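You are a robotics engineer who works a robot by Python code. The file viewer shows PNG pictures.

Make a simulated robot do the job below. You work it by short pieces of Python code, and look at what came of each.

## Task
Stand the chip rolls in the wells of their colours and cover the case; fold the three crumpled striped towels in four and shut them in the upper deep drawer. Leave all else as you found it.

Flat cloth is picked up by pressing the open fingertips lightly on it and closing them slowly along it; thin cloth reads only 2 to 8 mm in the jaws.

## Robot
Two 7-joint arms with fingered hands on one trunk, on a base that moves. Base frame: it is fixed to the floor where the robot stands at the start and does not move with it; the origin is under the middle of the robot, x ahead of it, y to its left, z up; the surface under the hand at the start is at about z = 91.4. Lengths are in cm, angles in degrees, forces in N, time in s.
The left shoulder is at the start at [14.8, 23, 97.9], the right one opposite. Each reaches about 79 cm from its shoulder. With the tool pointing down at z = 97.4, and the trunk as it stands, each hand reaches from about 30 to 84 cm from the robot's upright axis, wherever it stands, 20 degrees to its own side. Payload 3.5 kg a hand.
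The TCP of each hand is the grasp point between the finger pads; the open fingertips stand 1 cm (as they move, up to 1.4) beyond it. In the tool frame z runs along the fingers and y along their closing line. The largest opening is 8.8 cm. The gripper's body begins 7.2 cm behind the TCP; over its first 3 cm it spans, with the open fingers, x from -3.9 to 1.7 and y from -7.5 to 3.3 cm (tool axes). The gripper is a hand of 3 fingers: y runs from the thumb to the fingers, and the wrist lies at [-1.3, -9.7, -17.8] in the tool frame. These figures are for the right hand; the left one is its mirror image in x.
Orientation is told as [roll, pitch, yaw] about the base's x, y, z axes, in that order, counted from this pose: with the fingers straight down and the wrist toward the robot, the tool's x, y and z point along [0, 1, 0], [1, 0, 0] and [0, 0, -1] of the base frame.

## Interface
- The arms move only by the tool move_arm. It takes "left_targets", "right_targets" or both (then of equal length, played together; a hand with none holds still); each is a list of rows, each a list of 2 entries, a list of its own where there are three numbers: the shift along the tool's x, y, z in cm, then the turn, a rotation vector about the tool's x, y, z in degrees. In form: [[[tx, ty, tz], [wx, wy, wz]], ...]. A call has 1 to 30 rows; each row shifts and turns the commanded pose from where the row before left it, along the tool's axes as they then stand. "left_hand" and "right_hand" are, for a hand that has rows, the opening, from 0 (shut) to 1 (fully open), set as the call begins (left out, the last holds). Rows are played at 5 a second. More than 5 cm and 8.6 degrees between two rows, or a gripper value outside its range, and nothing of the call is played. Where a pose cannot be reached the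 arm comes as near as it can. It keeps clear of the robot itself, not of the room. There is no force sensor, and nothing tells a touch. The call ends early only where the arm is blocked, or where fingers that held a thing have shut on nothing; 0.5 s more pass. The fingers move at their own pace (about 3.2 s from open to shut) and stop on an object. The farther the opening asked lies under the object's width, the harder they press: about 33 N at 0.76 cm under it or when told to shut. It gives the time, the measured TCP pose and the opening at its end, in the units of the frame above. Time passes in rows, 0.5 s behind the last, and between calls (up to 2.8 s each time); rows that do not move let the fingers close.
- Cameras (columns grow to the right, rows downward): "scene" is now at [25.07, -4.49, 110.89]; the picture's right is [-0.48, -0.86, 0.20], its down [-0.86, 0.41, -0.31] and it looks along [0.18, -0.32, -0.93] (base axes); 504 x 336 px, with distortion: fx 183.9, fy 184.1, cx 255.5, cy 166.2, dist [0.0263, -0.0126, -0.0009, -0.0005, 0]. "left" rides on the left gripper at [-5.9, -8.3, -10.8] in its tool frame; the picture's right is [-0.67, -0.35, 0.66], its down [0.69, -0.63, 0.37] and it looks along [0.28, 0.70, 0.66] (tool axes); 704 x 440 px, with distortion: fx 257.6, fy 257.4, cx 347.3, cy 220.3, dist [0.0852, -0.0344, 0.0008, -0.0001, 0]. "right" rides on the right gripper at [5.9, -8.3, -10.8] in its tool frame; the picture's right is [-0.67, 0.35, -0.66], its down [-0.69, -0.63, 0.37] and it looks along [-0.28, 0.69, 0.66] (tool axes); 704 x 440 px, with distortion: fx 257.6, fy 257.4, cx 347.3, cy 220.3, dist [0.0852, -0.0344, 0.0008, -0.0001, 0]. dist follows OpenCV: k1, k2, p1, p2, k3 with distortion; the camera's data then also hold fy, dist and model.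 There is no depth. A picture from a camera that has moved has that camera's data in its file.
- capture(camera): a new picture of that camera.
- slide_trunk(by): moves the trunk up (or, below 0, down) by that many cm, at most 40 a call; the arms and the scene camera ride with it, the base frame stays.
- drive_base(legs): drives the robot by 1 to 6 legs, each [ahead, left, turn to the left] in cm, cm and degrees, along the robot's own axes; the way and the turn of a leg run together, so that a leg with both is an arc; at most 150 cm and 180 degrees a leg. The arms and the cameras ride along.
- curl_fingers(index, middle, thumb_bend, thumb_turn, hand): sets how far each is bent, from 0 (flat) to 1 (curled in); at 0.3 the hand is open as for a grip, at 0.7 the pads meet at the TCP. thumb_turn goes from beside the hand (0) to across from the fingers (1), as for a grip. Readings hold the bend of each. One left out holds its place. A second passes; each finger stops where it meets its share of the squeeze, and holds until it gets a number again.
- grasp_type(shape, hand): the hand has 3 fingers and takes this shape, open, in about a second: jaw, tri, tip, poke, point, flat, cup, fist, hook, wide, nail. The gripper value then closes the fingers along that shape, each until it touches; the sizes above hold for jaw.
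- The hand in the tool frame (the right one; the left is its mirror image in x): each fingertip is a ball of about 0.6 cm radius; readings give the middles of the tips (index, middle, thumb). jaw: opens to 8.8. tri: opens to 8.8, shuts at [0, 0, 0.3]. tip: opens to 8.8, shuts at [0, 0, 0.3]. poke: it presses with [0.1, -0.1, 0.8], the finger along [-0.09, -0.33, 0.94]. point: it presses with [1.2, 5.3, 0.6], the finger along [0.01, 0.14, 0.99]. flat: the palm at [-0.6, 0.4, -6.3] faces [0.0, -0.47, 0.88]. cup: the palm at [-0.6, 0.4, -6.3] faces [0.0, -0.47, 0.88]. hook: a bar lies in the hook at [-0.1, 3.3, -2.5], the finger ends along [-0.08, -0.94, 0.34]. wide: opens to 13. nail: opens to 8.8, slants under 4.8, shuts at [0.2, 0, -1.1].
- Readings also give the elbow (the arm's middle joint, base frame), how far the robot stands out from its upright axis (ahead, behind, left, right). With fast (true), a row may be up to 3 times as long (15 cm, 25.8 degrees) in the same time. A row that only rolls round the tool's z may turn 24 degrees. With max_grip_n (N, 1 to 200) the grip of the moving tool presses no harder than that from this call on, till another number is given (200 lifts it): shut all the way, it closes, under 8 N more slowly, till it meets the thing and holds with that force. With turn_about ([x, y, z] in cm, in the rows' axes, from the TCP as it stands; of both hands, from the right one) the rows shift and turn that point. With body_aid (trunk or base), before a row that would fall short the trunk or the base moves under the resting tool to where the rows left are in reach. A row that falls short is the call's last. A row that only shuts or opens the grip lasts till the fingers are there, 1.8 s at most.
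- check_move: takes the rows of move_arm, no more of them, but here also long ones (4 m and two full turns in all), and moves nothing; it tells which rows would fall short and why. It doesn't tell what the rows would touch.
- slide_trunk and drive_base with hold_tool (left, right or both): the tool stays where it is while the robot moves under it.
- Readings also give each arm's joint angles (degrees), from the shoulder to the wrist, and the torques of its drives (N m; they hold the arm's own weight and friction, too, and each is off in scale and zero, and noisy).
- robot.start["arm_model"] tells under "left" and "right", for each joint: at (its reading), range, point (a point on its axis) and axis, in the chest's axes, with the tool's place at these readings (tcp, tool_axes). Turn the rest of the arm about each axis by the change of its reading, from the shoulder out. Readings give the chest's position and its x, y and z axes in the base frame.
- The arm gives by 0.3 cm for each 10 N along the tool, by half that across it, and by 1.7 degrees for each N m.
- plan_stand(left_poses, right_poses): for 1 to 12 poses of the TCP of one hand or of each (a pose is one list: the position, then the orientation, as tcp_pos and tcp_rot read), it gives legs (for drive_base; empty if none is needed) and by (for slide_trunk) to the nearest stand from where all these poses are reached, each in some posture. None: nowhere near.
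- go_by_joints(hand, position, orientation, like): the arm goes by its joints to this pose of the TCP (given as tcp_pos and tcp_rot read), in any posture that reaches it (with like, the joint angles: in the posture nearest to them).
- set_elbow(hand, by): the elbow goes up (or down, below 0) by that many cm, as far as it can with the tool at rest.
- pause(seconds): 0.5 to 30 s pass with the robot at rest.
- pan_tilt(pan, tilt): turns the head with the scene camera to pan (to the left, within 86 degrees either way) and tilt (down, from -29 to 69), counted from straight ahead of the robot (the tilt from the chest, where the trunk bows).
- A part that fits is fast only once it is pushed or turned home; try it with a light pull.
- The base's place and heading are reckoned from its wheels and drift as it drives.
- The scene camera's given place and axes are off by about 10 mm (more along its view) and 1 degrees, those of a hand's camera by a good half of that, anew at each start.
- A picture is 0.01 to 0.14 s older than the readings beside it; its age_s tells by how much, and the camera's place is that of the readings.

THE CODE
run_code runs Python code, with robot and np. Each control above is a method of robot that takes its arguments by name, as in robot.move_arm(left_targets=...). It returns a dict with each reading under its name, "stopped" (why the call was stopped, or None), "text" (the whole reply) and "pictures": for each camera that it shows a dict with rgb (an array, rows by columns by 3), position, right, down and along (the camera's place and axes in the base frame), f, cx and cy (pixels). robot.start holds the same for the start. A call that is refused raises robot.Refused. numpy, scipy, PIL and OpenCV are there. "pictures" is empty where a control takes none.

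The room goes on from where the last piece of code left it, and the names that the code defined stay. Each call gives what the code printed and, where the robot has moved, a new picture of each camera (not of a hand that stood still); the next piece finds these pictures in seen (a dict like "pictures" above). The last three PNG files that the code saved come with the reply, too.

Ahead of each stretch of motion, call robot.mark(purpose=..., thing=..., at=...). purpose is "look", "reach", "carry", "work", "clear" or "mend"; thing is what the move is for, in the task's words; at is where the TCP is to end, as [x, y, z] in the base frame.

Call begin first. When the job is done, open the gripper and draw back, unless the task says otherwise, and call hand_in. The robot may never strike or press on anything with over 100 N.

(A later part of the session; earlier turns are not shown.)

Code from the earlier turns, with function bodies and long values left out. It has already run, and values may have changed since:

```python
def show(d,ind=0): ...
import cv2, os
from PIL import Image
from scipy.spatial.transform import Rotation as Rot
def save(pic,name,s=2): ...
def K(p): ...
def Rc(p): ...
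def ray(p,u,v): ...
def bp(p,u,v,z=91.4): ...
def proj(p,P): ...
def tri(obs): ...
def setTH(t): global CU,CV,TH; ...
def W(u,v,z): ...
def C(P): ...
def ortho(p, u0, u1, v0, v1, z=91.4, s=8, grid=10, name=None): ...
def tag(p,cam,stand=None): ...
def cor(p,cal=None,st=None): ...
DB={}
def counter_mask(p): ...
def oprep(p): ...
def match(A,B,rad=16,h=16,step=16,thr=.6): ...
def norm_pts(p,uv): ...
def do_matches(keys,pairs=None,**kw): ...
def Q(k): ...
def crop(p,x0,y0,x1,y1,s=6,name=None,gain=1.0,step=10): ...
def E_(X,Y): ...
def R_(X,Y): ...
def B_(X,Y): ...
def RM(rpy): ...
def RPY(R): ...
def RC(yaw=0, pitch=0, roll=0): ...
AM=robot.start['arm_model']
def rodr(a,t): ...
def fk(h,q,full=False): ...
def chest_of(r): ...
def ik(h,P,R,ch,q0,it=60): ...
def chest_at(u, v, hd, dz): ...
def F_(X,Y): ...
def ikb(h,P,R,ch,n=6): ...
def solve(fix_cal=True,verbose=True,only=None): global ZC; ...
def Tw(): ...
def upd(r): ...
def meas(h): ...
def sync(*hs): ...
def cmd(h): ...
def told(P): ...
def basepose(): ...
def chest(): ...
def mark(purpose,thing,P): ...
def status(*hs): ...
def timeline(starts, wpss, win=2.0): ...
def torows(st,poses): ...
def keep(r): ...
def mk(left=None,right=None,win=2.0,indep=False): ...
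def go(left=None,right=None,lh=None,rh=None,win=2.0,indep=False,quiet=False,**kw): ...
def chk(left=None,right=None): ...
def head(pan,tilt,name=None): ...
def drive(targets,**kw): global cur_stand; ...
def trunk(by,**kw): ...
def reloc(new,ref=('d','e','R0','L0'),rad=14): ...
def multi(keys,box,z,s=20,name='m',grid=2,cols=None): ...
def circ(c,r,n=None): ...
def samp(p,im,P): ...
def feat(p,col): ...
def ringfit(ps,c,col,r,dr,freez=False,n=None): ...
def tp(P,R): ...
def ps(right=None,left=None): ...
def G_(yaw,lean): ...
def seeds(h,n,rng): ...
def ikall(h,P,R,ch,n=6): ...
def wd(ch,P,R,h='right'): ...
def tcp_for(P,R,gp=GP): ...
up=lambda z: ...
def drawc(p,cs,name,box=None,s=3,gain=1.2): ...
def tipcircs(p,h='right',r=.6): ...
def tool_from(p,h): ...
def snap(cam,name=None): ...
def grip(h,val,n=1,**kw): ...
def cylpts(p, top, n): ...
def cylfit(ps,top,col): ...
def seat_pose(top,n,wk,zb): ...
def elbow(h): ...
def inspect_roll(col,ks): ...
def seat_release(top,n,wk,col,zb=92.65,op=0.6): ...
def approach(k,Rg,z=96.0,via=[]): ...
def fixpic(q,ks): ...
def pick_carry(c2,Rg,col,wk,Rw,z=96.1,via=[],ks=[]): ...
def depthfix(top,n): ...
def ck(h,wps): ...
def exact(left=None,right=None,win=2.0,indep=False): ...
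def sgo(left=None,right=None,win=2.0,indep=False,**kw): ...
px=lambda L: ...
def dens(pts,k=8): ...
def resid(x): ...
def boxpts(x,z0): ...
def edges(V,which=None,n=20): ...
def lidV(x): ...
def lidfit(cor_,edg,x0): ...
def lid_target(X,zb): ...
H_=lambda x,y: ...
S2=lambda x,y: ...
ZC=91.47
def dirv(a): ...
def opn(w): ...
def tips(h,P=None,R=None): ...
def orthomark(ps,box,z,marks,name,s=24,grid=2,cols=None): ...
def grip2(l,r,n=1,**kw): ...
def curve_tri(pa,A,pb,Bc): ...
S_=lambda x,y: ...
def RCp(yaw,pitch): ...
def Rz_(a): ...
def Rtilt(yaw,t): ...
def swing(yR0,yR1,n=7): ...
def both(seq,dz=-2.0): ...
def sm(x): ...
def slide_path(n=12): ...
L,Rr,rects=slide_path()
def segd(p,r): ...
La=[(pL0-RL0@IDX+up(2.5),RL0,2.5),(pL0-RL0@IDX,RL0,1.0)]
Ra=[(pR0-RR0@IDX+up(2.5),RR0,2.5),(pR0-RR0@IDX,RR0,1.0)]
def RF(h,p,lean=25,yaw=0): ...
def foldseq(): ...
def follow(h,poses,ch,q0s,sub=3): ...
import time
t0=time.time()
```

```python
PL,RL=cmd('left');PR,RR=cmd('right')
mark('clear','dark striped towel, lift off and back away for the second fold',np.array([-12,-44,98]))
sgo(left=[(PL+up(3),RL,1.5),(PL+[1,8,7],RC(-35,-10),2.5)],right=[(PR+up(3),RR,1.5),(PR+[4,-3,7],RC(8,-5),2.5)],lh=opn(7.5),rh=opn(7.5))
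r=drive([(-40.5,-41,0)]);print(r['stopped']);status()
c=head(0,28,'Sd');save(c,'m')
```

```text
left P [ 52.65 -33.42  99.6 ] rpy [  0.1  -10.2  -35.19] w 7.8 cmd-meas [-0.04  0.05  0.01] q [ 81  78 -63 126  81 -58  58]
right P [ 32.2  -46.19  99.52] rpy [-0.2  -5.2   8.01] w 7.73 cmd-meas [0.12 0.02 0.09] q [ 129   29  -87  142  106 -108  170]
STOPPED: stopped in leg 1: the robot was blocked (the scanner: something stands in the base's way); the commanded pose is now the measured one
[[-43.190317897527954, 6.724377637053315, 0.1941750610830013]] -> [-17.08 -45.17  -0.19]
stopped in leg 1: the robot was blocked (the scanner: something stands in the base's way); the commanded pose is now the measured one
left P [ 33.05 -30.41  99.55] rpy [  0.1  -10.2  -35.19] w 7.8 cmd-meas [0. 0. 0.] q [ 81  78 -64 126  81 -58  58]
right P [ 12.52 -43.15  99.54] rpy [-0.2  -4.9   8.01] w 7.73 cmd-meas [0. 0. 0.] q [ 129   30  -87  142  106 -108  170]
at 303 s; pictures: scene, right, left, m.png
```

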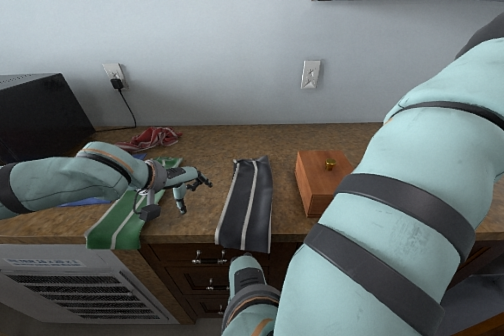

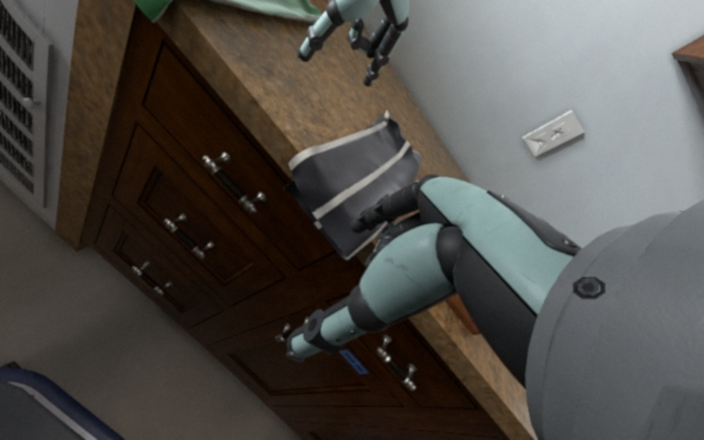

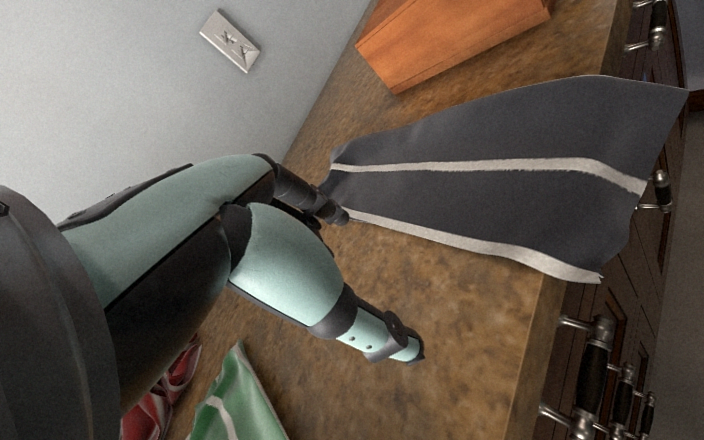

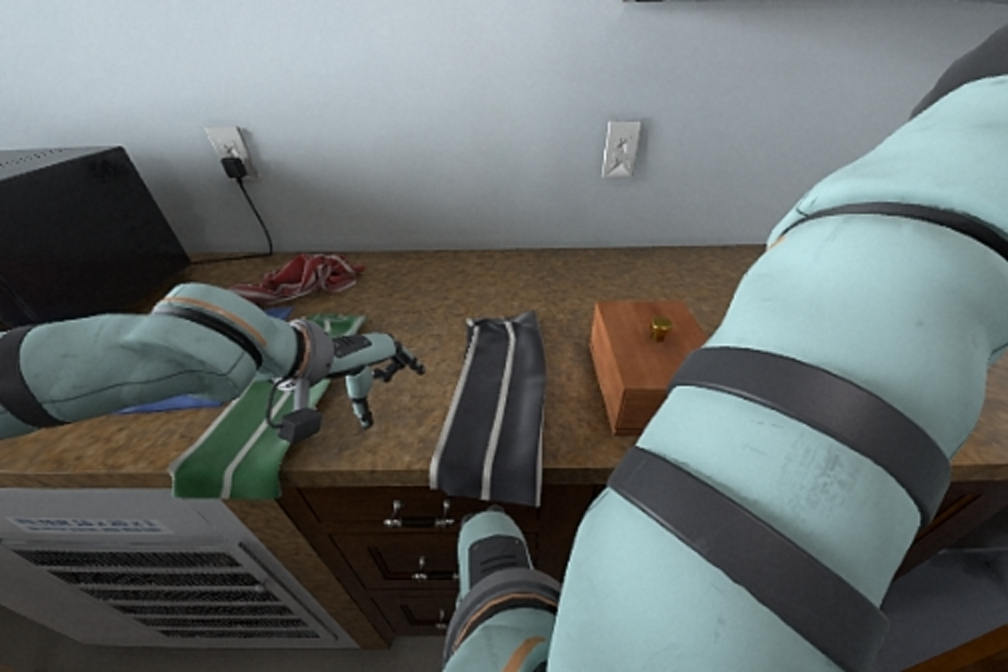

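```python
print(r['text'][:1500])
print([ (k,DB[k].get('cam'),DB[k].get('stand')) for k in DB])
mark('look','what stands behind the base',meas('right')[0])
c=head(86,45,'Se');save(c,'m')
```

```text
time: 301.6
left_tcp_pos: [41.49, -19.36, 99.55]
left_tcp_rot: [0.1, -10.2, -17.6]
left_grip_width: 7.8
left_shape: tip
left_bend: [0.34, 0.93, 0.36, 0.99]
left_fingertips: [[0.01, 4.35, 0.44], [0.89, -0.28, -4.07], [-0.06, -4.39, 0.29]]
left_joint angles: [80.6, 77.7, -63.5, 125.5, 80.7, -57.7, 58.2]
left_joint torques: [8.61, 4.9, 5.36, -0.49, -0.21, 0.22, 0.02]
left_elbow: [8.4, 5.0, 116.3]
right_tcp_pos: [25.77, -37.71, 99.54]
right_tcp_rot: [-0.2, -4.9, 25.6]
right_grip_width: 7.73
right_shape: tip
right_bend: [0.35, 0.93, 0.34, 0.98]
right_fingertips: [[0.03, 4.33, 0.22], [-0.71, -0.34, -3.9], [0.0, -4.35, 0.33]]
right_joint angles: [129.2, 29.6, -86.6, 142.3, 106.1, -108.1, 170.2]
right_joint torques: [13.33, 5.86, 2.73, -1.89, -0.33, -0.34, 0.02]
right_elbow: [36.9, -58.1, 130.1]
trunk travel left (down, up): [-20.4, 25.1]
robot x, y, heading: [-1.83, -48.58, 17.4]
stands out: [55.0, 26.0, 54.0, 30.0]
chest position: [0.33, -47.61, 112.6]
chest axes: [[0.9399, 0.2967, -0.1687], [-0.3012, 0.9536, -0.0011], [0.1605, 0.0519, 0.9857]]
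head pan, tilt: [-5.1, 29.9]
stopped in leg 1: the robot was blocked (the scanner: something stands in the base's way); the commanded pose is now the measured one
[('a', 'scene', 0), ('b', 'scene', 0), ('c', 'scene', 0), ('d', 'scene', 0), ('e', 'scene', 0), ('s0', 'scene', 0), ('Rs', 'right', 0), ('Ls', 'left', 0), ('R0', 'right', 0), ('L0', 'left', 0), ('f', 'scene', 0), ('g', 'scene', 1), ('R1', 'right', 1), ('L1', 'left', 1), ('h', 'scene', 2), ('R2', 'right', 2), ('L2', 'left', 2), ('R3', 'right', 2), ('i', 'scene', 2), ('R4', 'right', 2), ('R5', 'right', 2), ('R6', 'right', 2), ('R7', 'right', 2), ('R8', 'right', 2), ('j', 'scene', 2), ('R9', 'right', 2), ('R10', 'right', 2), ('k', 'scene', 2), ('R11', 'right', 2), ('l', 'scene', 2), ('R12', 'right', 2), ('m', 'scene', 2), ('R13', 'right', 2), ('n', 'scene', 2), ('L3', 'left', 2), ('o', 'scene', 2), ('R14', 'right', 2), ('p', 'scene', 3), ('L4', 'left', 3), ('R15', 'right', 3), ('q', 'scene', 3), ('r', 'scene', 4), ('L5', 'left', 4), ('R16', 'right', 4), ('La', 'left', 4), ('Ra', 'right', 4), ('Sa', 'scene', 4), ('Lb', 'left', 4), ('Rb', 'right', 4), ('Sb', 'scene', 4), ('Lc', 'left', 4), ('Rc', 'right', 4), ('Sc', 'scene', 4), ('Sd', 'scene', 5)]
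at 305 s; pictures: scene, m.png
```

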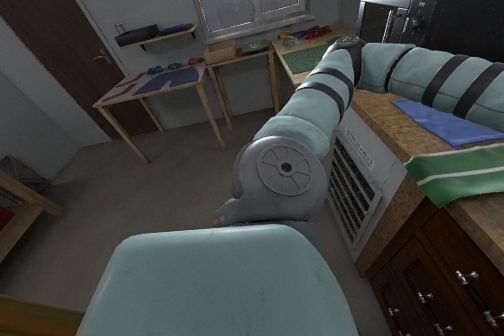

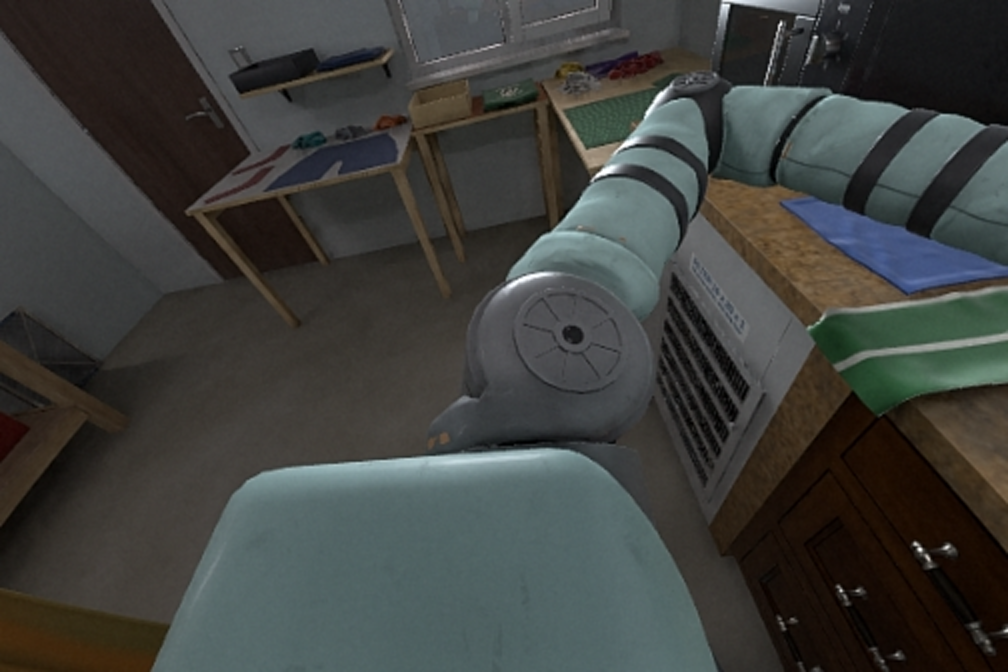

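```python
print(c['position'],c['along'])
for x,y in[(0,294),(40,303),(83,312),(78,335),(0,335),(62,215)]:
    d=ray(c,x,y);print((x,y),np.round(d,2),[np.round(bp(c,x,y,z)[:2]) for z in(0,45,75,90)])
crop(c,0,240,160,336,s=7,gain=1.8,name='m')
ks=['a','b','c','e','s0','Rs','Ls','f']
for k in ks: print(k,np.round(Q(k)['position']),np.round(Q(k)['along'],2))
ims=[cv2.resize(Q(k)['rgb'],(504,336)) for k in ks]
Image.fromarray(np.concatenate([np.concatenate(ims[:4],1),np.concatenate(ims[4:],1)],0)).save('m2.png')
```

```text
[ -8.34 -35.39 131.4 ] [-0.08  0.71 -0.7 ]
(0, 294) [-0.85  0.16 -0.5 ] [array([-234.,    8.]), array([-157.,   -7.]), array([-105.,  -17.]), array([-79., -22.])]
(40, 303) [-0.8   0.15 -0.58] [array([-188.,   -0.]), array([-127.,  -12.]), array([-85., -20.]), array([-65., -24.])]
(83, 312) [-0.72  0.14 -0.68] [array([-148.,   -9.]), array([-100.,  -18.]), array([-68., -24.]), array([-52., -27.])]
(78, 335) [-0.72  0.08 -0.69] [array([-144.,  -21.]), array([-97., -26.]), array([-67., -29.]), array([-51., -31.])]
(0, 335) [-0.83  0.07 -0.55] [array([-209.,  -19.]), array([-140.,  -25.]), array([-94., -28.]), array([-72., -30.])]
(62, 215) [-0.78  0.4  -0.47] [array([-227.,   78.]), array([-152.,   39.]), array([-102.,   13.]), array([-77.,   0.])]
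a [ 30. -10. 117.] [ 0.85 -0.25 -0.47]
b [ 24. -17. 121.] [ 0.3  -0.94 -0.15]
c [ 30.  -0. 120.] [ 0.78  0.62 -0.14]
e [  5. -10. 151.] [ 0.39 -0.74 -0.55]
s0 [ 22. -12. 110.] [ 0.09 -0.35 -0.93]
Rs [ 25. -38. 125.] [ 0.57 -0.49 -0.67]
Ls [ 44. -12. 109.] [ 0.74  0.06 -0.66]
f [  6.  -4. 145.] [ 0.31 -0.15 -0.94]
at 305 s; pictures: m.png
```

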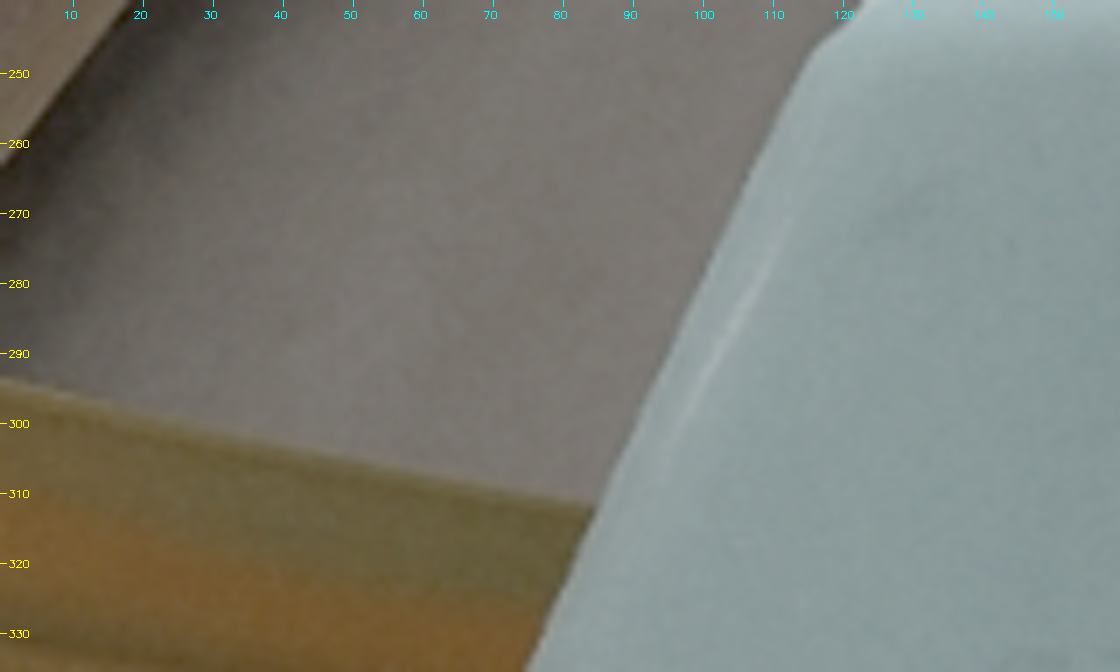

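```python
c2=head(-86,45,'Sf');save(c2,'m')
print(c2['position'],c2['along'])
```

```text
[ -9.22 -54.42 131.57] [-0.06 -0.71 -0.71]
at 308 s; pictures: scene, m.png
```

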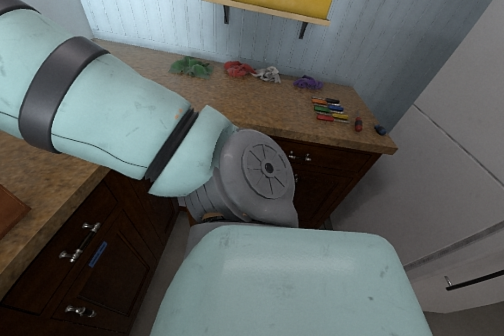

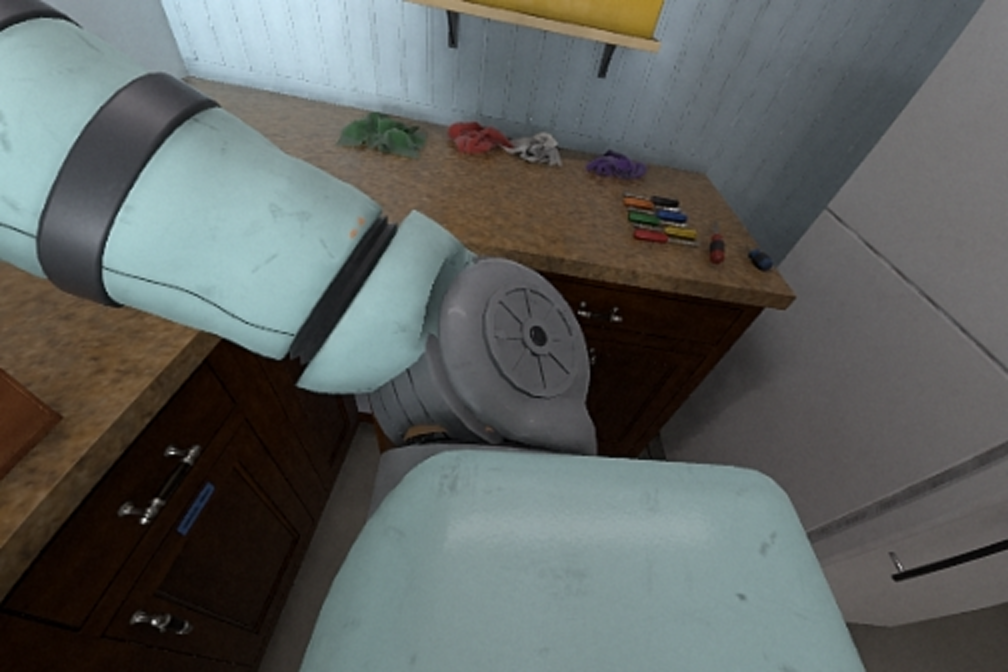

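```python
for x,y in[(423,313),(504,301),(329,230),(447,289),(504,274),(405,268),(504,222),(414,105),(504,192),(397,148)]:
    d=ray(c2,x,y);print((x,y),np.round(d,2),[np.round(bp(c2,x,y,z)[:2]) for z in(0,45,75,91)])
crop(c2,300,60,504,336,s=4,gain=1.6,name='m')
o1=ortho(c,-200,40,-60,140,z=0,s=4,grid=20);o2=ortho(c2,-200,40,-240,-40,z=0,s=4,grid=20)
Image.fromarray((255*(np.concatenate([o1,o2],1)/255.)**.6).astype(np.uint8)).save('m2.png')
```

```text
(423, 313) [-0.68 -0.14 -0.72] [array([-135.,  -80.]), array([-92., -71.]), array([-63., -65.]), array([-48., -62.])]
(504, 301) [-0.82 -0.15 -0.55] [array([-207.,  -91.]), array([-139.,  -78.]), array([-94., -70.]), array([-70., -66.])]
(329, 230) [-0.44 -0.43 -0.78] [array([ -84., -127.]), array([ -58., -102.]), array([-41., -86.]), array([-32., -77.])]
(447, 289) [-0.74 -0.2  -0.64] [array([-163.,  -95.]), array([-110.,  -81.]), array([-75., -72.]), array([-57., -67.])]
(504, 274) [-0.83 -0.22 -0.51] [array([-224., -111.]), array([-151.,  -91.]), array([-102.,  -79.]), array([-76., -72.])]
(405, 268) [-0.67 -0.27 -0.69] [array([-137., -106.]), array([-93., -88.]), array([-64., -77.]), array([-49., -70.])]
(504, 222) [-0.84 -0.35 -0.42] [array([-273., -163.]), array([-183., -126.]), array([-123., -101.]), array([-91., -88.])]
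(414, 105) [-0.62 -0.74 -0.26] [array([-324., -427.]), array([-216., -300.]), array([-145., -215.]), array([-106., -169.])]
(504, 192) [-0.83 -0.42 -0.36] [array([-316., -208.]), array([-211., -156.]), array([-141., -121.]), array([-104., -102.])]
(397, 148) [-0.63 -0.66 -0.42] [array([-207., -262.]), array([-140., -191.]), array([ -94., -144.]), array([ -70., -119.])]
at 308 s; pictures: m.png, m2.png
```

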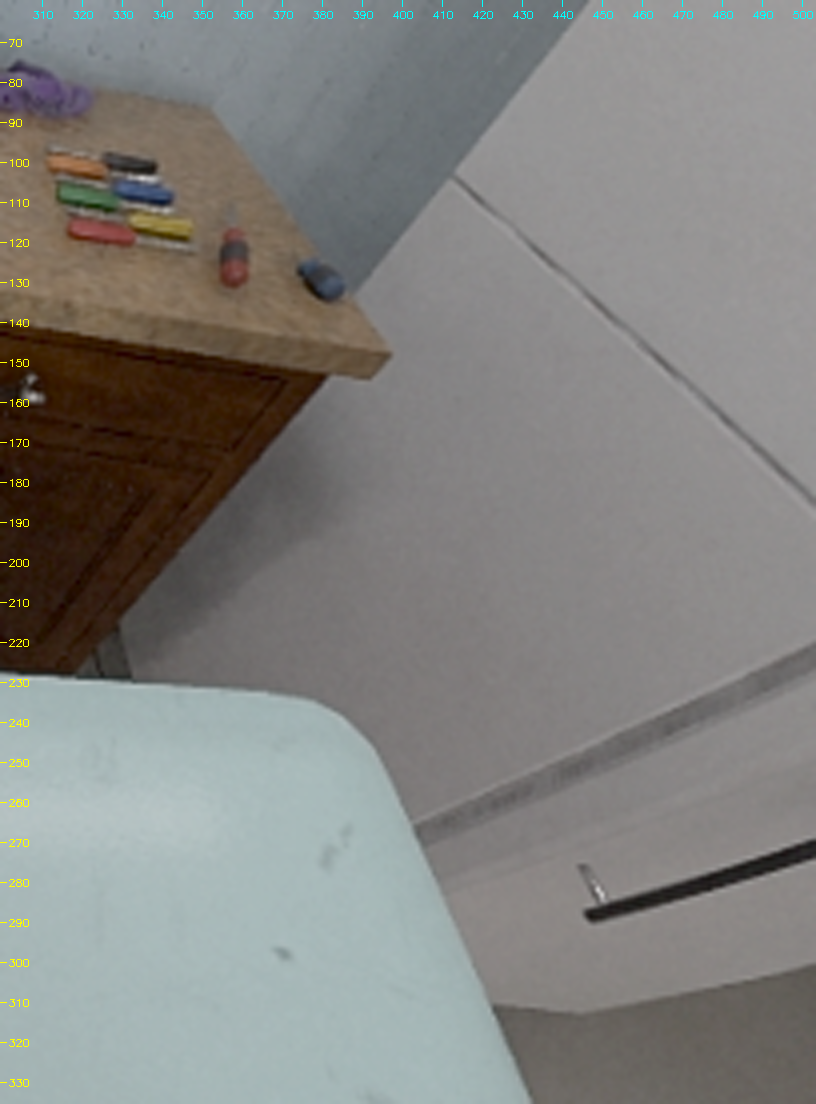

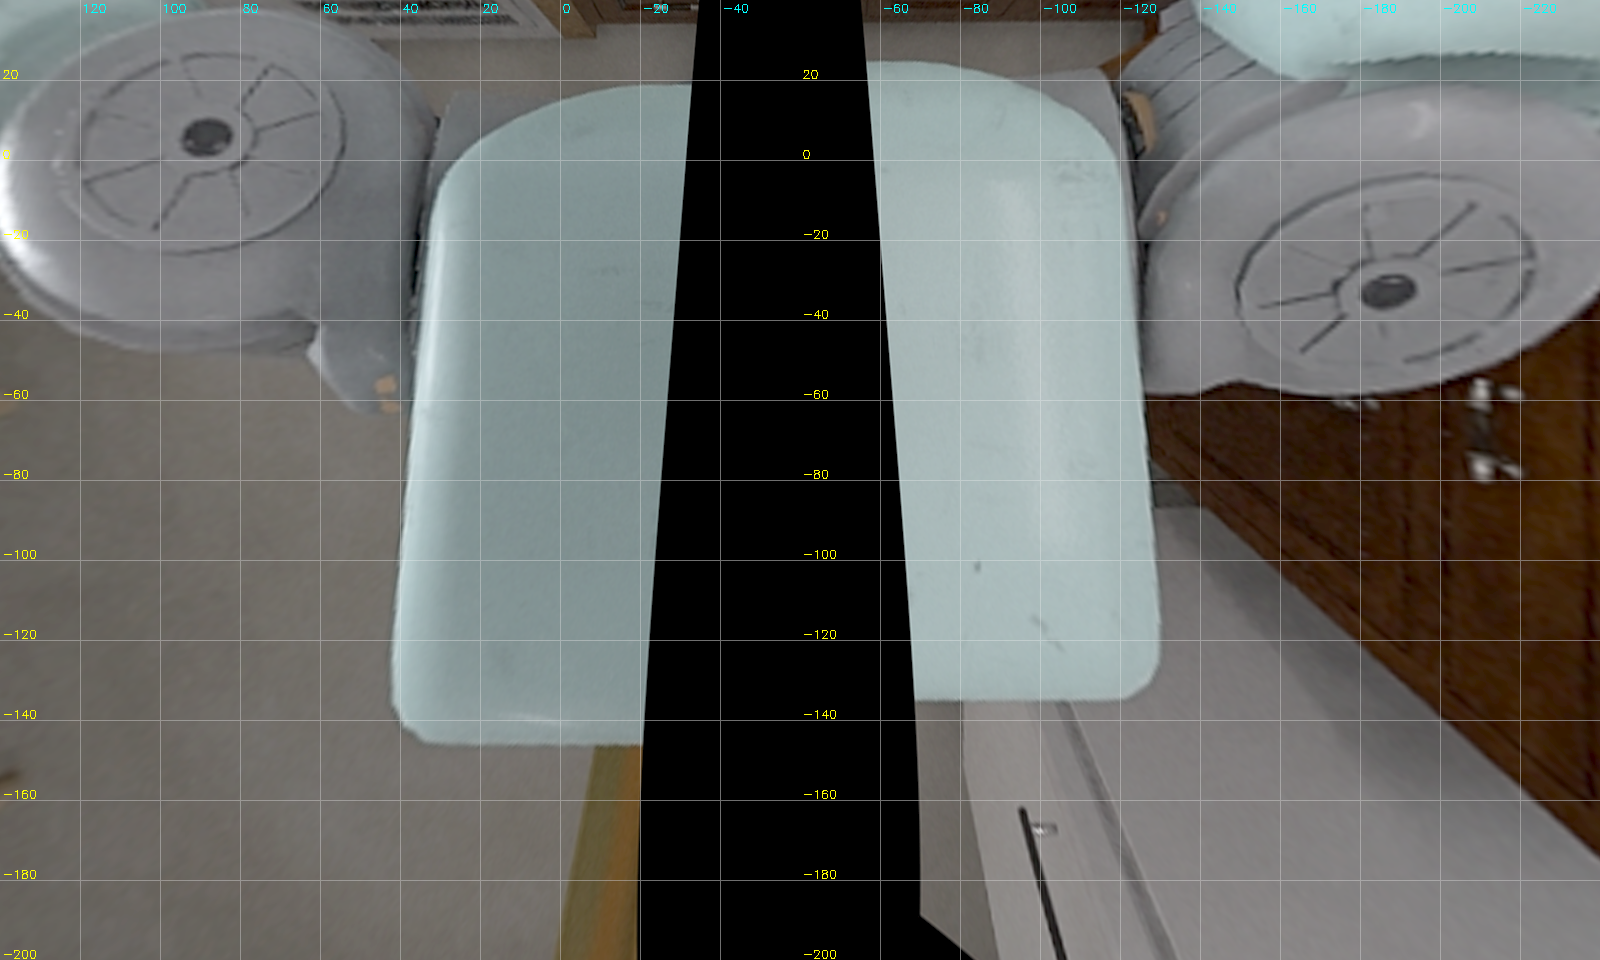

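```python
snap('left','L6');snap('right','R17')
reloc(['Sd','L6','R17'],ref=('d','g','L1','R0','p','r'));sync()
a=Q('L6');b=Q('R17');c=Q('Sd')
multi([a,b,c],(18,66,-56,2),ZC+0.3,s=9,name='m')
crop(a,520,50,704,310,s=5,gain=1.7,name='m2');crop(b,270,110,420,270,s=7,gain=1.7,name='m3')
```

```text
{5: array([ -0.21,   0.59, -17.59])}
{('Sd', 'd'): (27, 0.11), ('Sd', 'g'): (25, 0.15), ('Sd', 'L1'): (15, 0.07), ('Sd', 'R0'): (23, 0.1), ('Sd', 'p'): (30, 0.09), ('Sd', 'r'): (45, 0.13), ('L6', 'd'): (11, 0.25), ('L6', 'g'): (8, 0.18), ('L6', 'L1'): (5, 0.23), ('L6', 'R0'): (8, 0.19), ('L6', 'p'): (12, 0.18), ('L6', 'r'): (12, 0.16), ('R17', 'd'): (11, 0.1), ('R17', 'g'): (11, 0.1), ('R17', 'R0'): (10, 0.09), ('R17', 'p'): (11, 0.06), ('R17', 'r'): (13, 0.07)}
base [-16.64 -45.17  -0.19]
at 308 s; pictures: m.png, m2.png, m3.png
```

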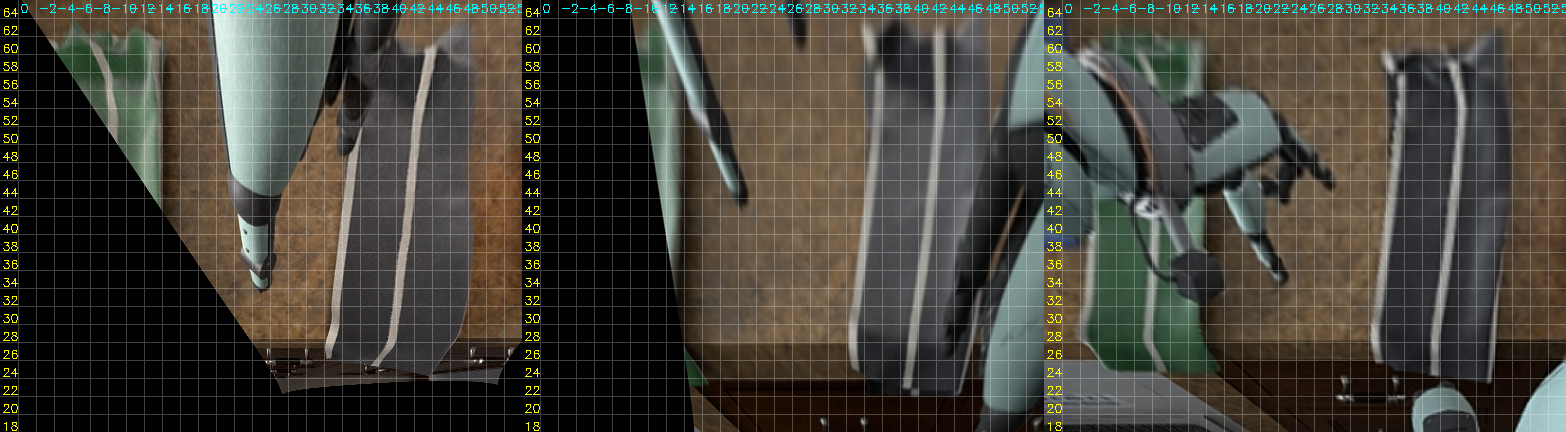

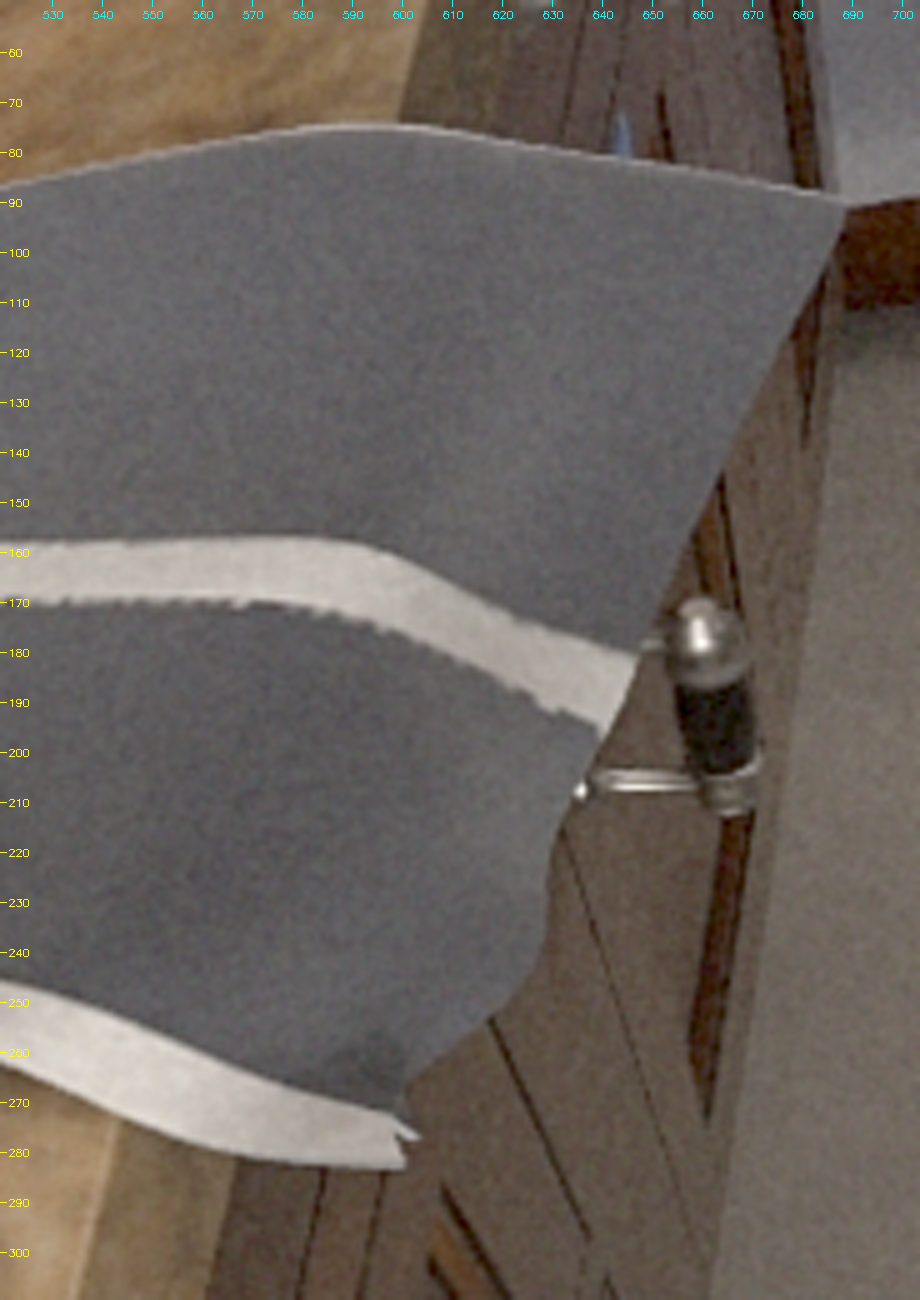

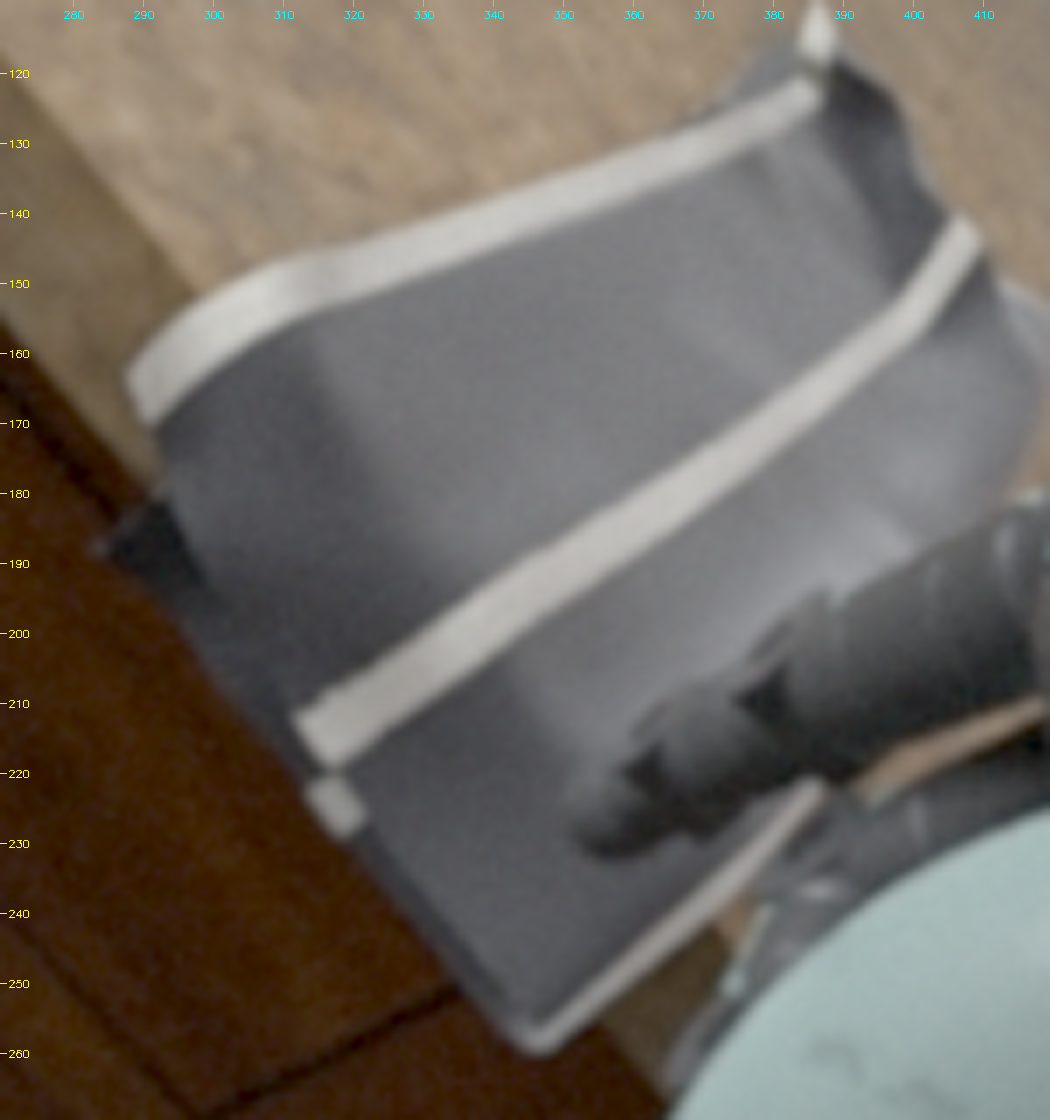

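```python
for nm,o in [('crease corner',[(a,689,91),(b,346.5,259.5)]),('top stripe end',[(a,643,188),(b,314.5,215)]),('top white end',[(a,601,279),(b,289,166)])]:
    X,e=tri(o);print(nm,X,np.round(e,2))
# lower layer's corner, seen by the right camera only: 5.3 cm of cloth from the edge
for x,y in[(283,187.5),(317,226)]:
    d=ray(b,x,y);p=np.array(b['position']);print([np.round(p+d*(u-p[0])/d[0],1) for u in(25.5,26.5,27.5)])
# counter's lower edge
for x,y in[(270,155),(285,174)]:
    d=ray(b,x,y);p=np.array(b['position']);print(np.round(p+d*(28.45-p[0])/d[0],1))
crop(c,70,215,300,275,s=7,gain=1.6,name='m')
print(chest(),status())
```

```text
crease corner [ 24.39 -47.57  89.79] [0.03 0.03]
top stripe end [ 25.7  -41.11  89.34] [0.08 0.08]
top white end [ 26.36 -34.86  90.62] [0.04 0.04]
[array([ 25.5, -36.2,  88.5]), array([ 26.5, -36.1,  87.5]), array([ 27.5, -36. ,  86.5])]
[array([ 25.5, -42.3,  88.6]), array([ 26.5, -42.5,  87.6]), array([ 27.5, -42.7,  86.7])]
[ 28.4 -32.   87.6]
[ 28.4 -34.9  87.5]
left P [ 33.5  -30.41  99.5 ] rpy [  0.06 -10.13 -35.18] w 7.8 cmd-meas [0. 0. 0.] q [ 81  78 -64 126  81 -58  58]
right P [ 12.99 -43.22  99.56] rpy [-0.26 -4.99  7.98] w 7.73 cmd-meas [0. 0. 0.] q [ 129   30  -87  142  106 -108  170]
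(array([-14.29, -44.89, 112.6 ]), array([[ 0.99,  0.  ,  0.17],
       [-0.  ,  1.  ,  0.  ],
       [-0.17, -0.  ,  0.99]])) None
at 308 s; pictures: m.png
```

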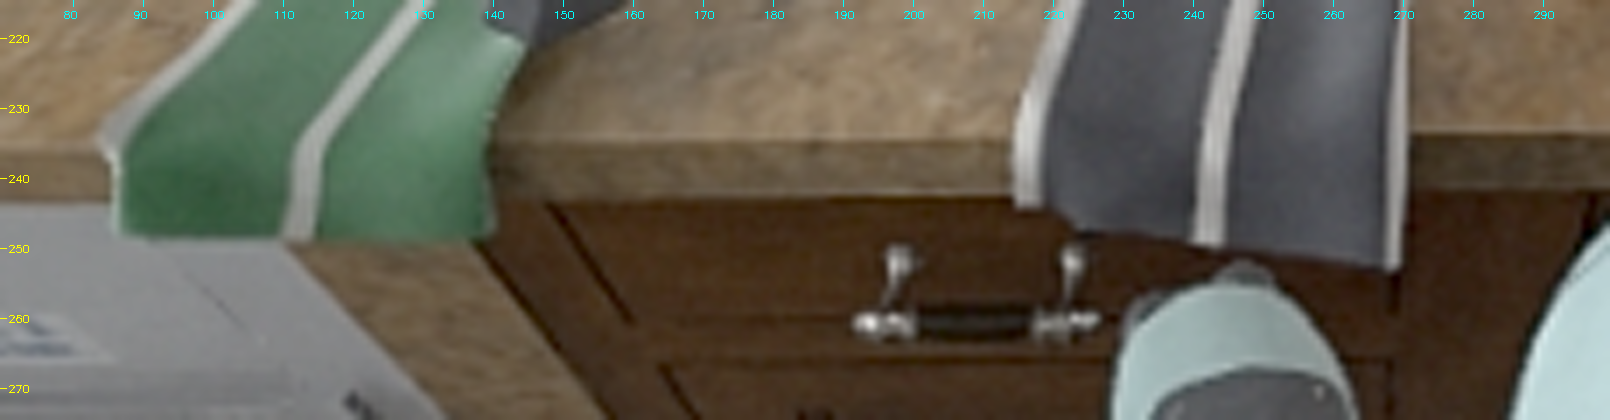

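```python
def foldseq(pg): return [(22,89.3,pg),(27.3,89.3,pg),(27.3,91.6,pg),(25.8,96,pg+12),(25,102,-45),(25,108,-18),(25,113.5,2),(27,110,5),(33,105.5,0),(38,99.5,-5),(40.6,93.5,-5)]
bu,bv,_=basepose()
for dz in(None,20,26):
    ch=chest() if dz is None else chest_at(bu-1,bv,0,dz)
    for pg in(-88,-76,-64):
        out=[]
        for h,v in(('right',-45.3),('left',-38)):
            poses=[(np.array([u,v,z]),RF(h,p,33)) for u,z,p in foldseq(pg)]
            d=[wd(ch,P,R,h) for P,R in poses]
            r=follow(h,poses,ch,ikall(h,*poses[0],ch,n=8))
            out.append((h,np.round(d).astype(int).tolist(),None if r is None else (round(r[0]),r[1][[0,2,4,6,-1]].round().astype(int).tolist())))
        print(dz,pg)
        for o in out:print('   ',o)
```

```text
None -88
    ('right', [41, 43, 41, 34, 23, 24, 31, 32, 35, 38, 42], None)
    ('left', [39, 42, 40, 32, 21, 22, 29, 30, 33, 37, 40], None)
None -76
    ('right', [37, 40, 38, 31, 23, 24, 31, 32, 35, 38, 42], None)
    ('left', [36, 38, 36, 29, 21, 22, 29, 30, 33, 37, 40], None)
None -64
    ('right', [34, 37, 35, 28, 23, 24, 31, 32, 35, 38, 42], None)
    ('left', [32, 35, 33, 26, 21, 22, 29, 30, 33, 37, 40], None)
20 -88
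    ('right', [47, 49, 47, 39, 28, 26, 30, 32, 37, 41, 45], (5, [[26, 30, -73, 94, -96, -79, 162], [32, 30, -70, 92, -93, -74, 162], [32, 33, -52, 137, -7, -72, 101], [64, 19, -19, 128, 104, -150, 143], [42, 8, -16, 94, 44, -82, 66]]))
    ('left', [45, 48, 46, 38, 25, 23, 28, 30, 35, 39, 44], None)
20 -76
    ('right', [43, 46, 44, 36, 28, 26, 30, 32, 37, 41, 45], (5, [[44, 35, -95, 104, -61, -95, 159], [49, 36, -91, 102, -58, -90, 160], [55, 45, -74, 138, -4, -89, 133], [65, 24, -22, 128, 101, -142, 140], [43, 11, -20, 94, 46, -80, 70]]))
    ('left', [42, 44, 42, 34, 25, 23, 28, 30, 35, 39, 44], None)
20 -64
    ('right', [40, 42, 40, 33, 28, 26, 30, 32, 37, 41, 45], (5, [[36, 37, -84, 112, -59, -79, 147], [42, 38, -80, 110, -54, -74, 147], [47, 42, -65, 138, -5, -83, 122], [65, 24, -22, 128, 101, -142, 140], [43, 11, -20, 94, 46, -80, 70]]))
    ('left', [38, 41, 39, 32, 25, 23, 28, 30, 35, 39, 44], None)
26 -88
    ('right', [54, 56, 54, 46, 34, 29, 32, 34, 40, 45, 50], (6, [[-5, -15, -5, 70, -59, 78, 1], [3, -15, -2, 68, -58, 72, 6], [12, 22, -43, 125, -18, -46, 82], [43, 0, -13, 125, 78, -146, 114], [38, 7, -20, 80, 40, -65, 57]]))
    ('left', [53, 55, 53, 45, 32, 27, 30, 33, 38, 44, 48], (7, [[-4, 5, -21, 75, -29, 71, -5], [4, 5, -18, 73, -27, 66, 0], [-1, 19, -25, 129, 6, -34, 48], [41, 15, -8, 130, 91, -141, 114], [33, 7, -7, 84, 47, -71, 45]]))
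26 -76
    ('right', [50, 52, 51, 43, 34, 29, 32, 34, 40, 45, 50], (10, [[-11, -12, -13, 82, -51, 56, 16], [-3, -13, -10, 80, -50, 49, 21], [8, 17, -39, 124, -15, -42, 72], [40, -13, -7, 125, 73, -154, 106], [37, 4, -16, 80, 39, -66, 54]]))
    ('left', [49, 51, 49, 41, 32, 27, 30, 33, 38, 44, 48], (7, [[-10, 3, -17, 87, -33, 52, 14], [-2, 2, -15, 85, -32, 46, 19], [2, 24, -29, 129, -2, -35, 61], [43, 26, -14, 130, 89, -128, 114], [34, 13, -15, 85, 49, -67, 51]]))
26 -64
    ('right', [47, 49, 47, 40, 34, 29, 32, 34, 40, 45, 50], (11, [[20, 29, -72, 94, -82, -64, 157], [26, 29, -69, 92, -78, -59, 156], [28, 35, -59, 125, -22, -61, 112], [55, 30, -32, 126, 81, -115, 123], [44, 20, -37, 81, 44, -57, 72]]))
    ('left', [45, 48, 46, 38, 32, 27, 30, 33, 38, 44, 48], (6, [[-16, -4, -12, 97, -54, 38, 43], [-7, -2, -11, 95, -54, 30, 50], [9, 35, -37, 129, -16, -40, 87], [49, 44, -26, 131, 86, -107, 115], [38, 25, -30, 85, 52, -58, 62]]))
at 308 s; pictures: none, as the robot has not moved
```

```python
def foldseq(pg): return [(22.5,89.3,pg),(27.3,89.3,pg),(27.3,91.6,pg),(28.8,96,pg+3),(32.5,101,-58),(38,104.5,-40),(44.5,105.5,-26),(51,103,-18),(56,98,-15),(58,93.5,-15)]
for dz in(None,20):
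    ch=chest() if dz is None else chest_at(bu-1,bv,0,dz)
    for pg in(-85,-75,-65):
      for lean in(33,42):
        out=[]
        for h,v in(('right',-45.3),('left',-38)):
            poses=[(np.array([u,v,z]),RF(h,p,lean)) for u,z,p in foldseq(pg)]
            d=[wd(ch,P,R,h) for P,R in poses]
            r=follow(h,poses,ch,ikall(h,*poses[0],ch,n=8))
            out.append((h,np.round(d).astype(int).tolist(),None if r is None else (round(r[0]),r[1][[0,2,4,6,-1]].round().astype(int).tolist())))
        print(dz,pg,lean)
        for o in out:print('   ',o)
```

```text
None -85 33
    ('right', [40, 42, 40, 37, 31, 33, 41, 48, 54, 57], (16, [[-9, 2, -29, 110, -25, 36, 5], [-1, 1, -26, 108, -22, 29, 10], [18, 2, -24, 128, 5, -41, 37], [54, -4, 0, 104, 37, -90, 54], [70, 3, 3, 49, 39, -56, 34]]))
    ('left', [39, 41, 39, 36, 29, 32, 39, 47, 53, 55], (11, [[-6, 21, -31, 114, 5, 38, -13], [2, 20, -28, 113, 9, 31, -9], [13, 0, -11, 133, 30, -44, 15], [52, -3, 10, 108, 45, -97, 47], [66, 5, 12, 55, 43, -63, 27]]))
None -85 42
    ('right', [40, 43, 41, 38, 32, 34, 41, 48, 54, 57], (18, [[-4, 10, -30, 109, -23, 37, 13], [4, 9, -27, 107, -20, 31, 18], [22, 14, -25, 126, 8, -33, 49], [54, 15, -13, 104, 47, -75, 67], [69, 11, -13, 47, 59, -45, 34]]))
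    ('left', [39, 42, 40, 37, 31, 33, 40, 47, 53, 56], (14, [[-2, 26, -31, 112, -1, 41, 0], [5, 25, -29, 110, 3, 35, 4], [16, 18, -15, 130, 30, -32, 31], [49, 19, -5, 107, 56, -77, 60], [65, 15, -5, 52, 64, -53, 28]]))
None -75 33
    ('right', [37, 39, 38, 34, 31, 33, 41, 48, 54, 57], (16, [[-12, 1, -30, 116, -27, 21, 18], [-3, 1, -27, 115, -24, 13, 23], [19, 5, -25, 128, 2, -42, 43], [54, -1, -3, 104, 38, -89, 57], [70, 4, -1, 49, 41, -55, 36]]))
    ('left', [36, 38, 36, 33, 29, 32, 39, 47, 53, 55], (11, [[-10, 19, -29, 121, 11, 22, -8], [-2, 17, -26, 119, 16, 14, -4], [13, 1, -11, 133, 30, -44, 16], [52, -3, 9, 108, 45, -96, 48], [66, 5, 11, 55, 43, -63, 27]]))
None -75 42
    ('right', [38, 40, 38, 35, 32, 34, 41, 48, 54, 57], (18, [[-3, 16, -35, 116, 4, 22, 1], [5, 14, -32, 113, 8, 16, 5], [17, 3, -19, 126, 25, -35, 24], [52, -3, 1, 103, 44, -84, 52], [69, 3, 6, 47, 49, -52, 26]]))
    ('left', [37, 39, 37, 34, 31, 33, 40, 47, 53, 56], (14, [[-5, 27, -31, 119, 10, 26, 3], [3, 26, -28, 117, 14, 20, 7], [16, 16, -14, 130, 33, -33, 27], [49, 17, -3, 106, 56, -79, 59], [65, 14, -3, 52, 62, -54, 27]]))
None -65 33
    ('right', [34, 37, 35, 32, 31, 33, 41, 48, 54, 57], (16, [[-12, 3, -32, 123, -24, 3, 29], [-2, 4, -29, 121, -20, -5, 33], [19, 5, -25, 128, 2, -42, 43], [54, -1, -3, 104, 38, -89, 57], [70, 5, -1, 49, 41, -55, 36]]))
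    ('left', [33, 35, 33, 30, 29, 32, 39, 47, 53, 55], (11, [[-13, 15, -26, 127, 3, 5, 12], [-3, 13, -23, 125, 7, -3, 17], [15, 9, -15, 133, 21, -41, 31], [52, 8, 1, 108, 48, -92, 56], [66, 10, 2, 55, 48, -60, 32]]))
None -65 42
    ('right', [35, 38, 36, 33, 32, 34, 41, 48, 54, 57], (18, [[-6, 13, -33, 121, 4, 6, 13], [3, 12, -30, 119, 8, 0, 17], [18, 6, -21, 126, 21, -35, 30], [52, 2, -2, 103, 45, -82, 56], [69, 5, 1, 47, 52, -51, 28]]))
    ('left', [34, 37, 35, 32, 31, 33, 40, 47, 53, 56], (14, [[-7, 26, -29, 125, 20, 11, 6], [2, 24, -25, 123, 24, 4, 9], [16, 15, -13, 130, 35, -33, 25], [49, 15, -2, 106, 56, -80, 58], [65, 13, -1, 52, 62, -55, 27]]))
20 -85 33
    ('right', [46, 48, 46, 43, 36, 37, 43, 51, 57, 60], (16, [[-9, -6, -21, 94, -40, 52, 9], [-1, -6, -18, 93, -39, 45, 14], [17, 10, -29, 119, -14, -29, 55], [50, 13, -18, 98, 36, -72, 64], [76, 7, -17, 24, 57, -33, 22]]))
    ('left', [45, 47, 45, 41, 34, 35, 42, 49, 56, 59], (21, [[-5, 15, -28, 99, -10, 50, -6], [2, 15, -26, 98, -6, 44, -2], [10, 11, -17, 123, 19, -25, 24], [45, 9, -3, 102, 45, -77, 49], [68, 10, -2, 36, 54, -44, 17]]))
20 -85 42
    ('right', [46, 49, 47, 43, 37, 38, 44, 51, 57, 60], (9, [[-3, 4, -25, 93, -33, 51, 12], [5, 3, -23, 91, -31, 46, 17], [19, 16, -29, 116, -7, -19, 57], [52, 25, -27, 97, 42, -56, 72], [80, 7, -20, 11, 94, -29, -9]]))
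    ('left', [45, 48, 46, 42, 36, 36, 43, 50, 56, 59], (25, [[0, 22, -31, 97, -9, 53, 1], [7, 22, -29, 95, -6, 48, 5], [14, 23, -20, 119, 22, -15, 32], [45, 26, -14, 100, 53, -59, 57], [70, 14, -13, 29, 82, -38, 3]]))
20 -75 33
    ('right', [43, 45, 43, 40, 36, 37, 43, 51, 57, 60], (16, [[-12, -6, -23, 102, -42, 36, 22], [-4, -6, -20, 101, -41, 29, 28], [17, 11, -30, 119, -16, -29, 58], [51, 14, -19, 98, 37, -71, 66], [76, 7, -20, 24, 59, -32, 22]]))
    ('left', [42, 44, 42, 38, 34, 35, 42, 49, 56, 59], (21, [[-9, 14, -27, 107, -7, 34, 4], [-1, 14, -24, 105, -3, 27, 8], [11, 13, -17, 123, 16, -25, 28], [45, 12, -5, 102, 45, -76, 52], [68, 11, -5, 37, 55, -44, 18]]))
20 -75 42
    ('right', [44, 46, 44, 41, 37, 38, 44, 51, 57, 60], (9, [[-6, 4, -26, 101, -32, 36, 24], [2, 4, -24, 99, -30, 30, 29], [19, 17, -29, 116, -9, -19, 59], [52, 26, -28, 97, 41, -55, 73], [80, 7, -21, 11, 96, -29, -9]]))
    ('left', [43, 45, 43, 40, 36, 36, 43, 50, 56, 59], (25, [[-3, 23, -30, 104, -2, 38, 8], [4, 23, -28, 102, 1, 32, 12], [14, 23, -20, 119, 21, -15, 32], [45, 26, -14, 100, 53, -59, 57], [70, 15, -13, 29, 82, -38, 3]]))
20 -65 33
    ('right', [40, 42, 41, 37, 36, 37, 43, 51, 57, 60], (23, [[30, 36, -77, 111, -66, -71, 145], [36, 37, -74, 109, -61, -67, 144], [46, 41, -64, 120, -30, -63, 126], [74, 44, -61, 100, 35, -54, 108], [83, 15, -68, 25, 96, -20, 29]]))
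    ('left', [39, 41, 39, 36, 34, 35, 42, 49, 56, 59], (21, [[-13, 10, -23, 114, -25, 18, 32], [-4, 11, -21, 112, -22, 11, 37], [14, 21, -23, 123, -3, -25, 53], [49, 29, -20, 103, 46, -66, 67], [70, 17, -24, 36, 67, -38, 23]]))
20 -65 42
    ('right', [41, 43, 42, 38, 37, 38, 44, 51, 57, 60], (9, [[-8, 6, -28, 107, -33, 21, 39], [2, 7, -26, 105, -31, 14, 45], [20, 18, -30, 116, -12, -20, 63], [54, 28, -30, 97, 41, -54, 76], [81, 7, -24, 11, 98, -28, -9]]))
    ('left', [40, 42, 41, 37, 36, 36, 43, 50, 56, 59], (25, [[-6, 23, -29, 111, 1, 23, 18], [2, 23, -27, 109, 4, 17, 22], [14, 24, -21, 119, 18, -15, 36], [46, 28, -17, 100, 53, -57, 60], [70, 15, -16, 29, 85, -37, 3]]))
at 308 s; pictures: none, as the robot has not moved
```

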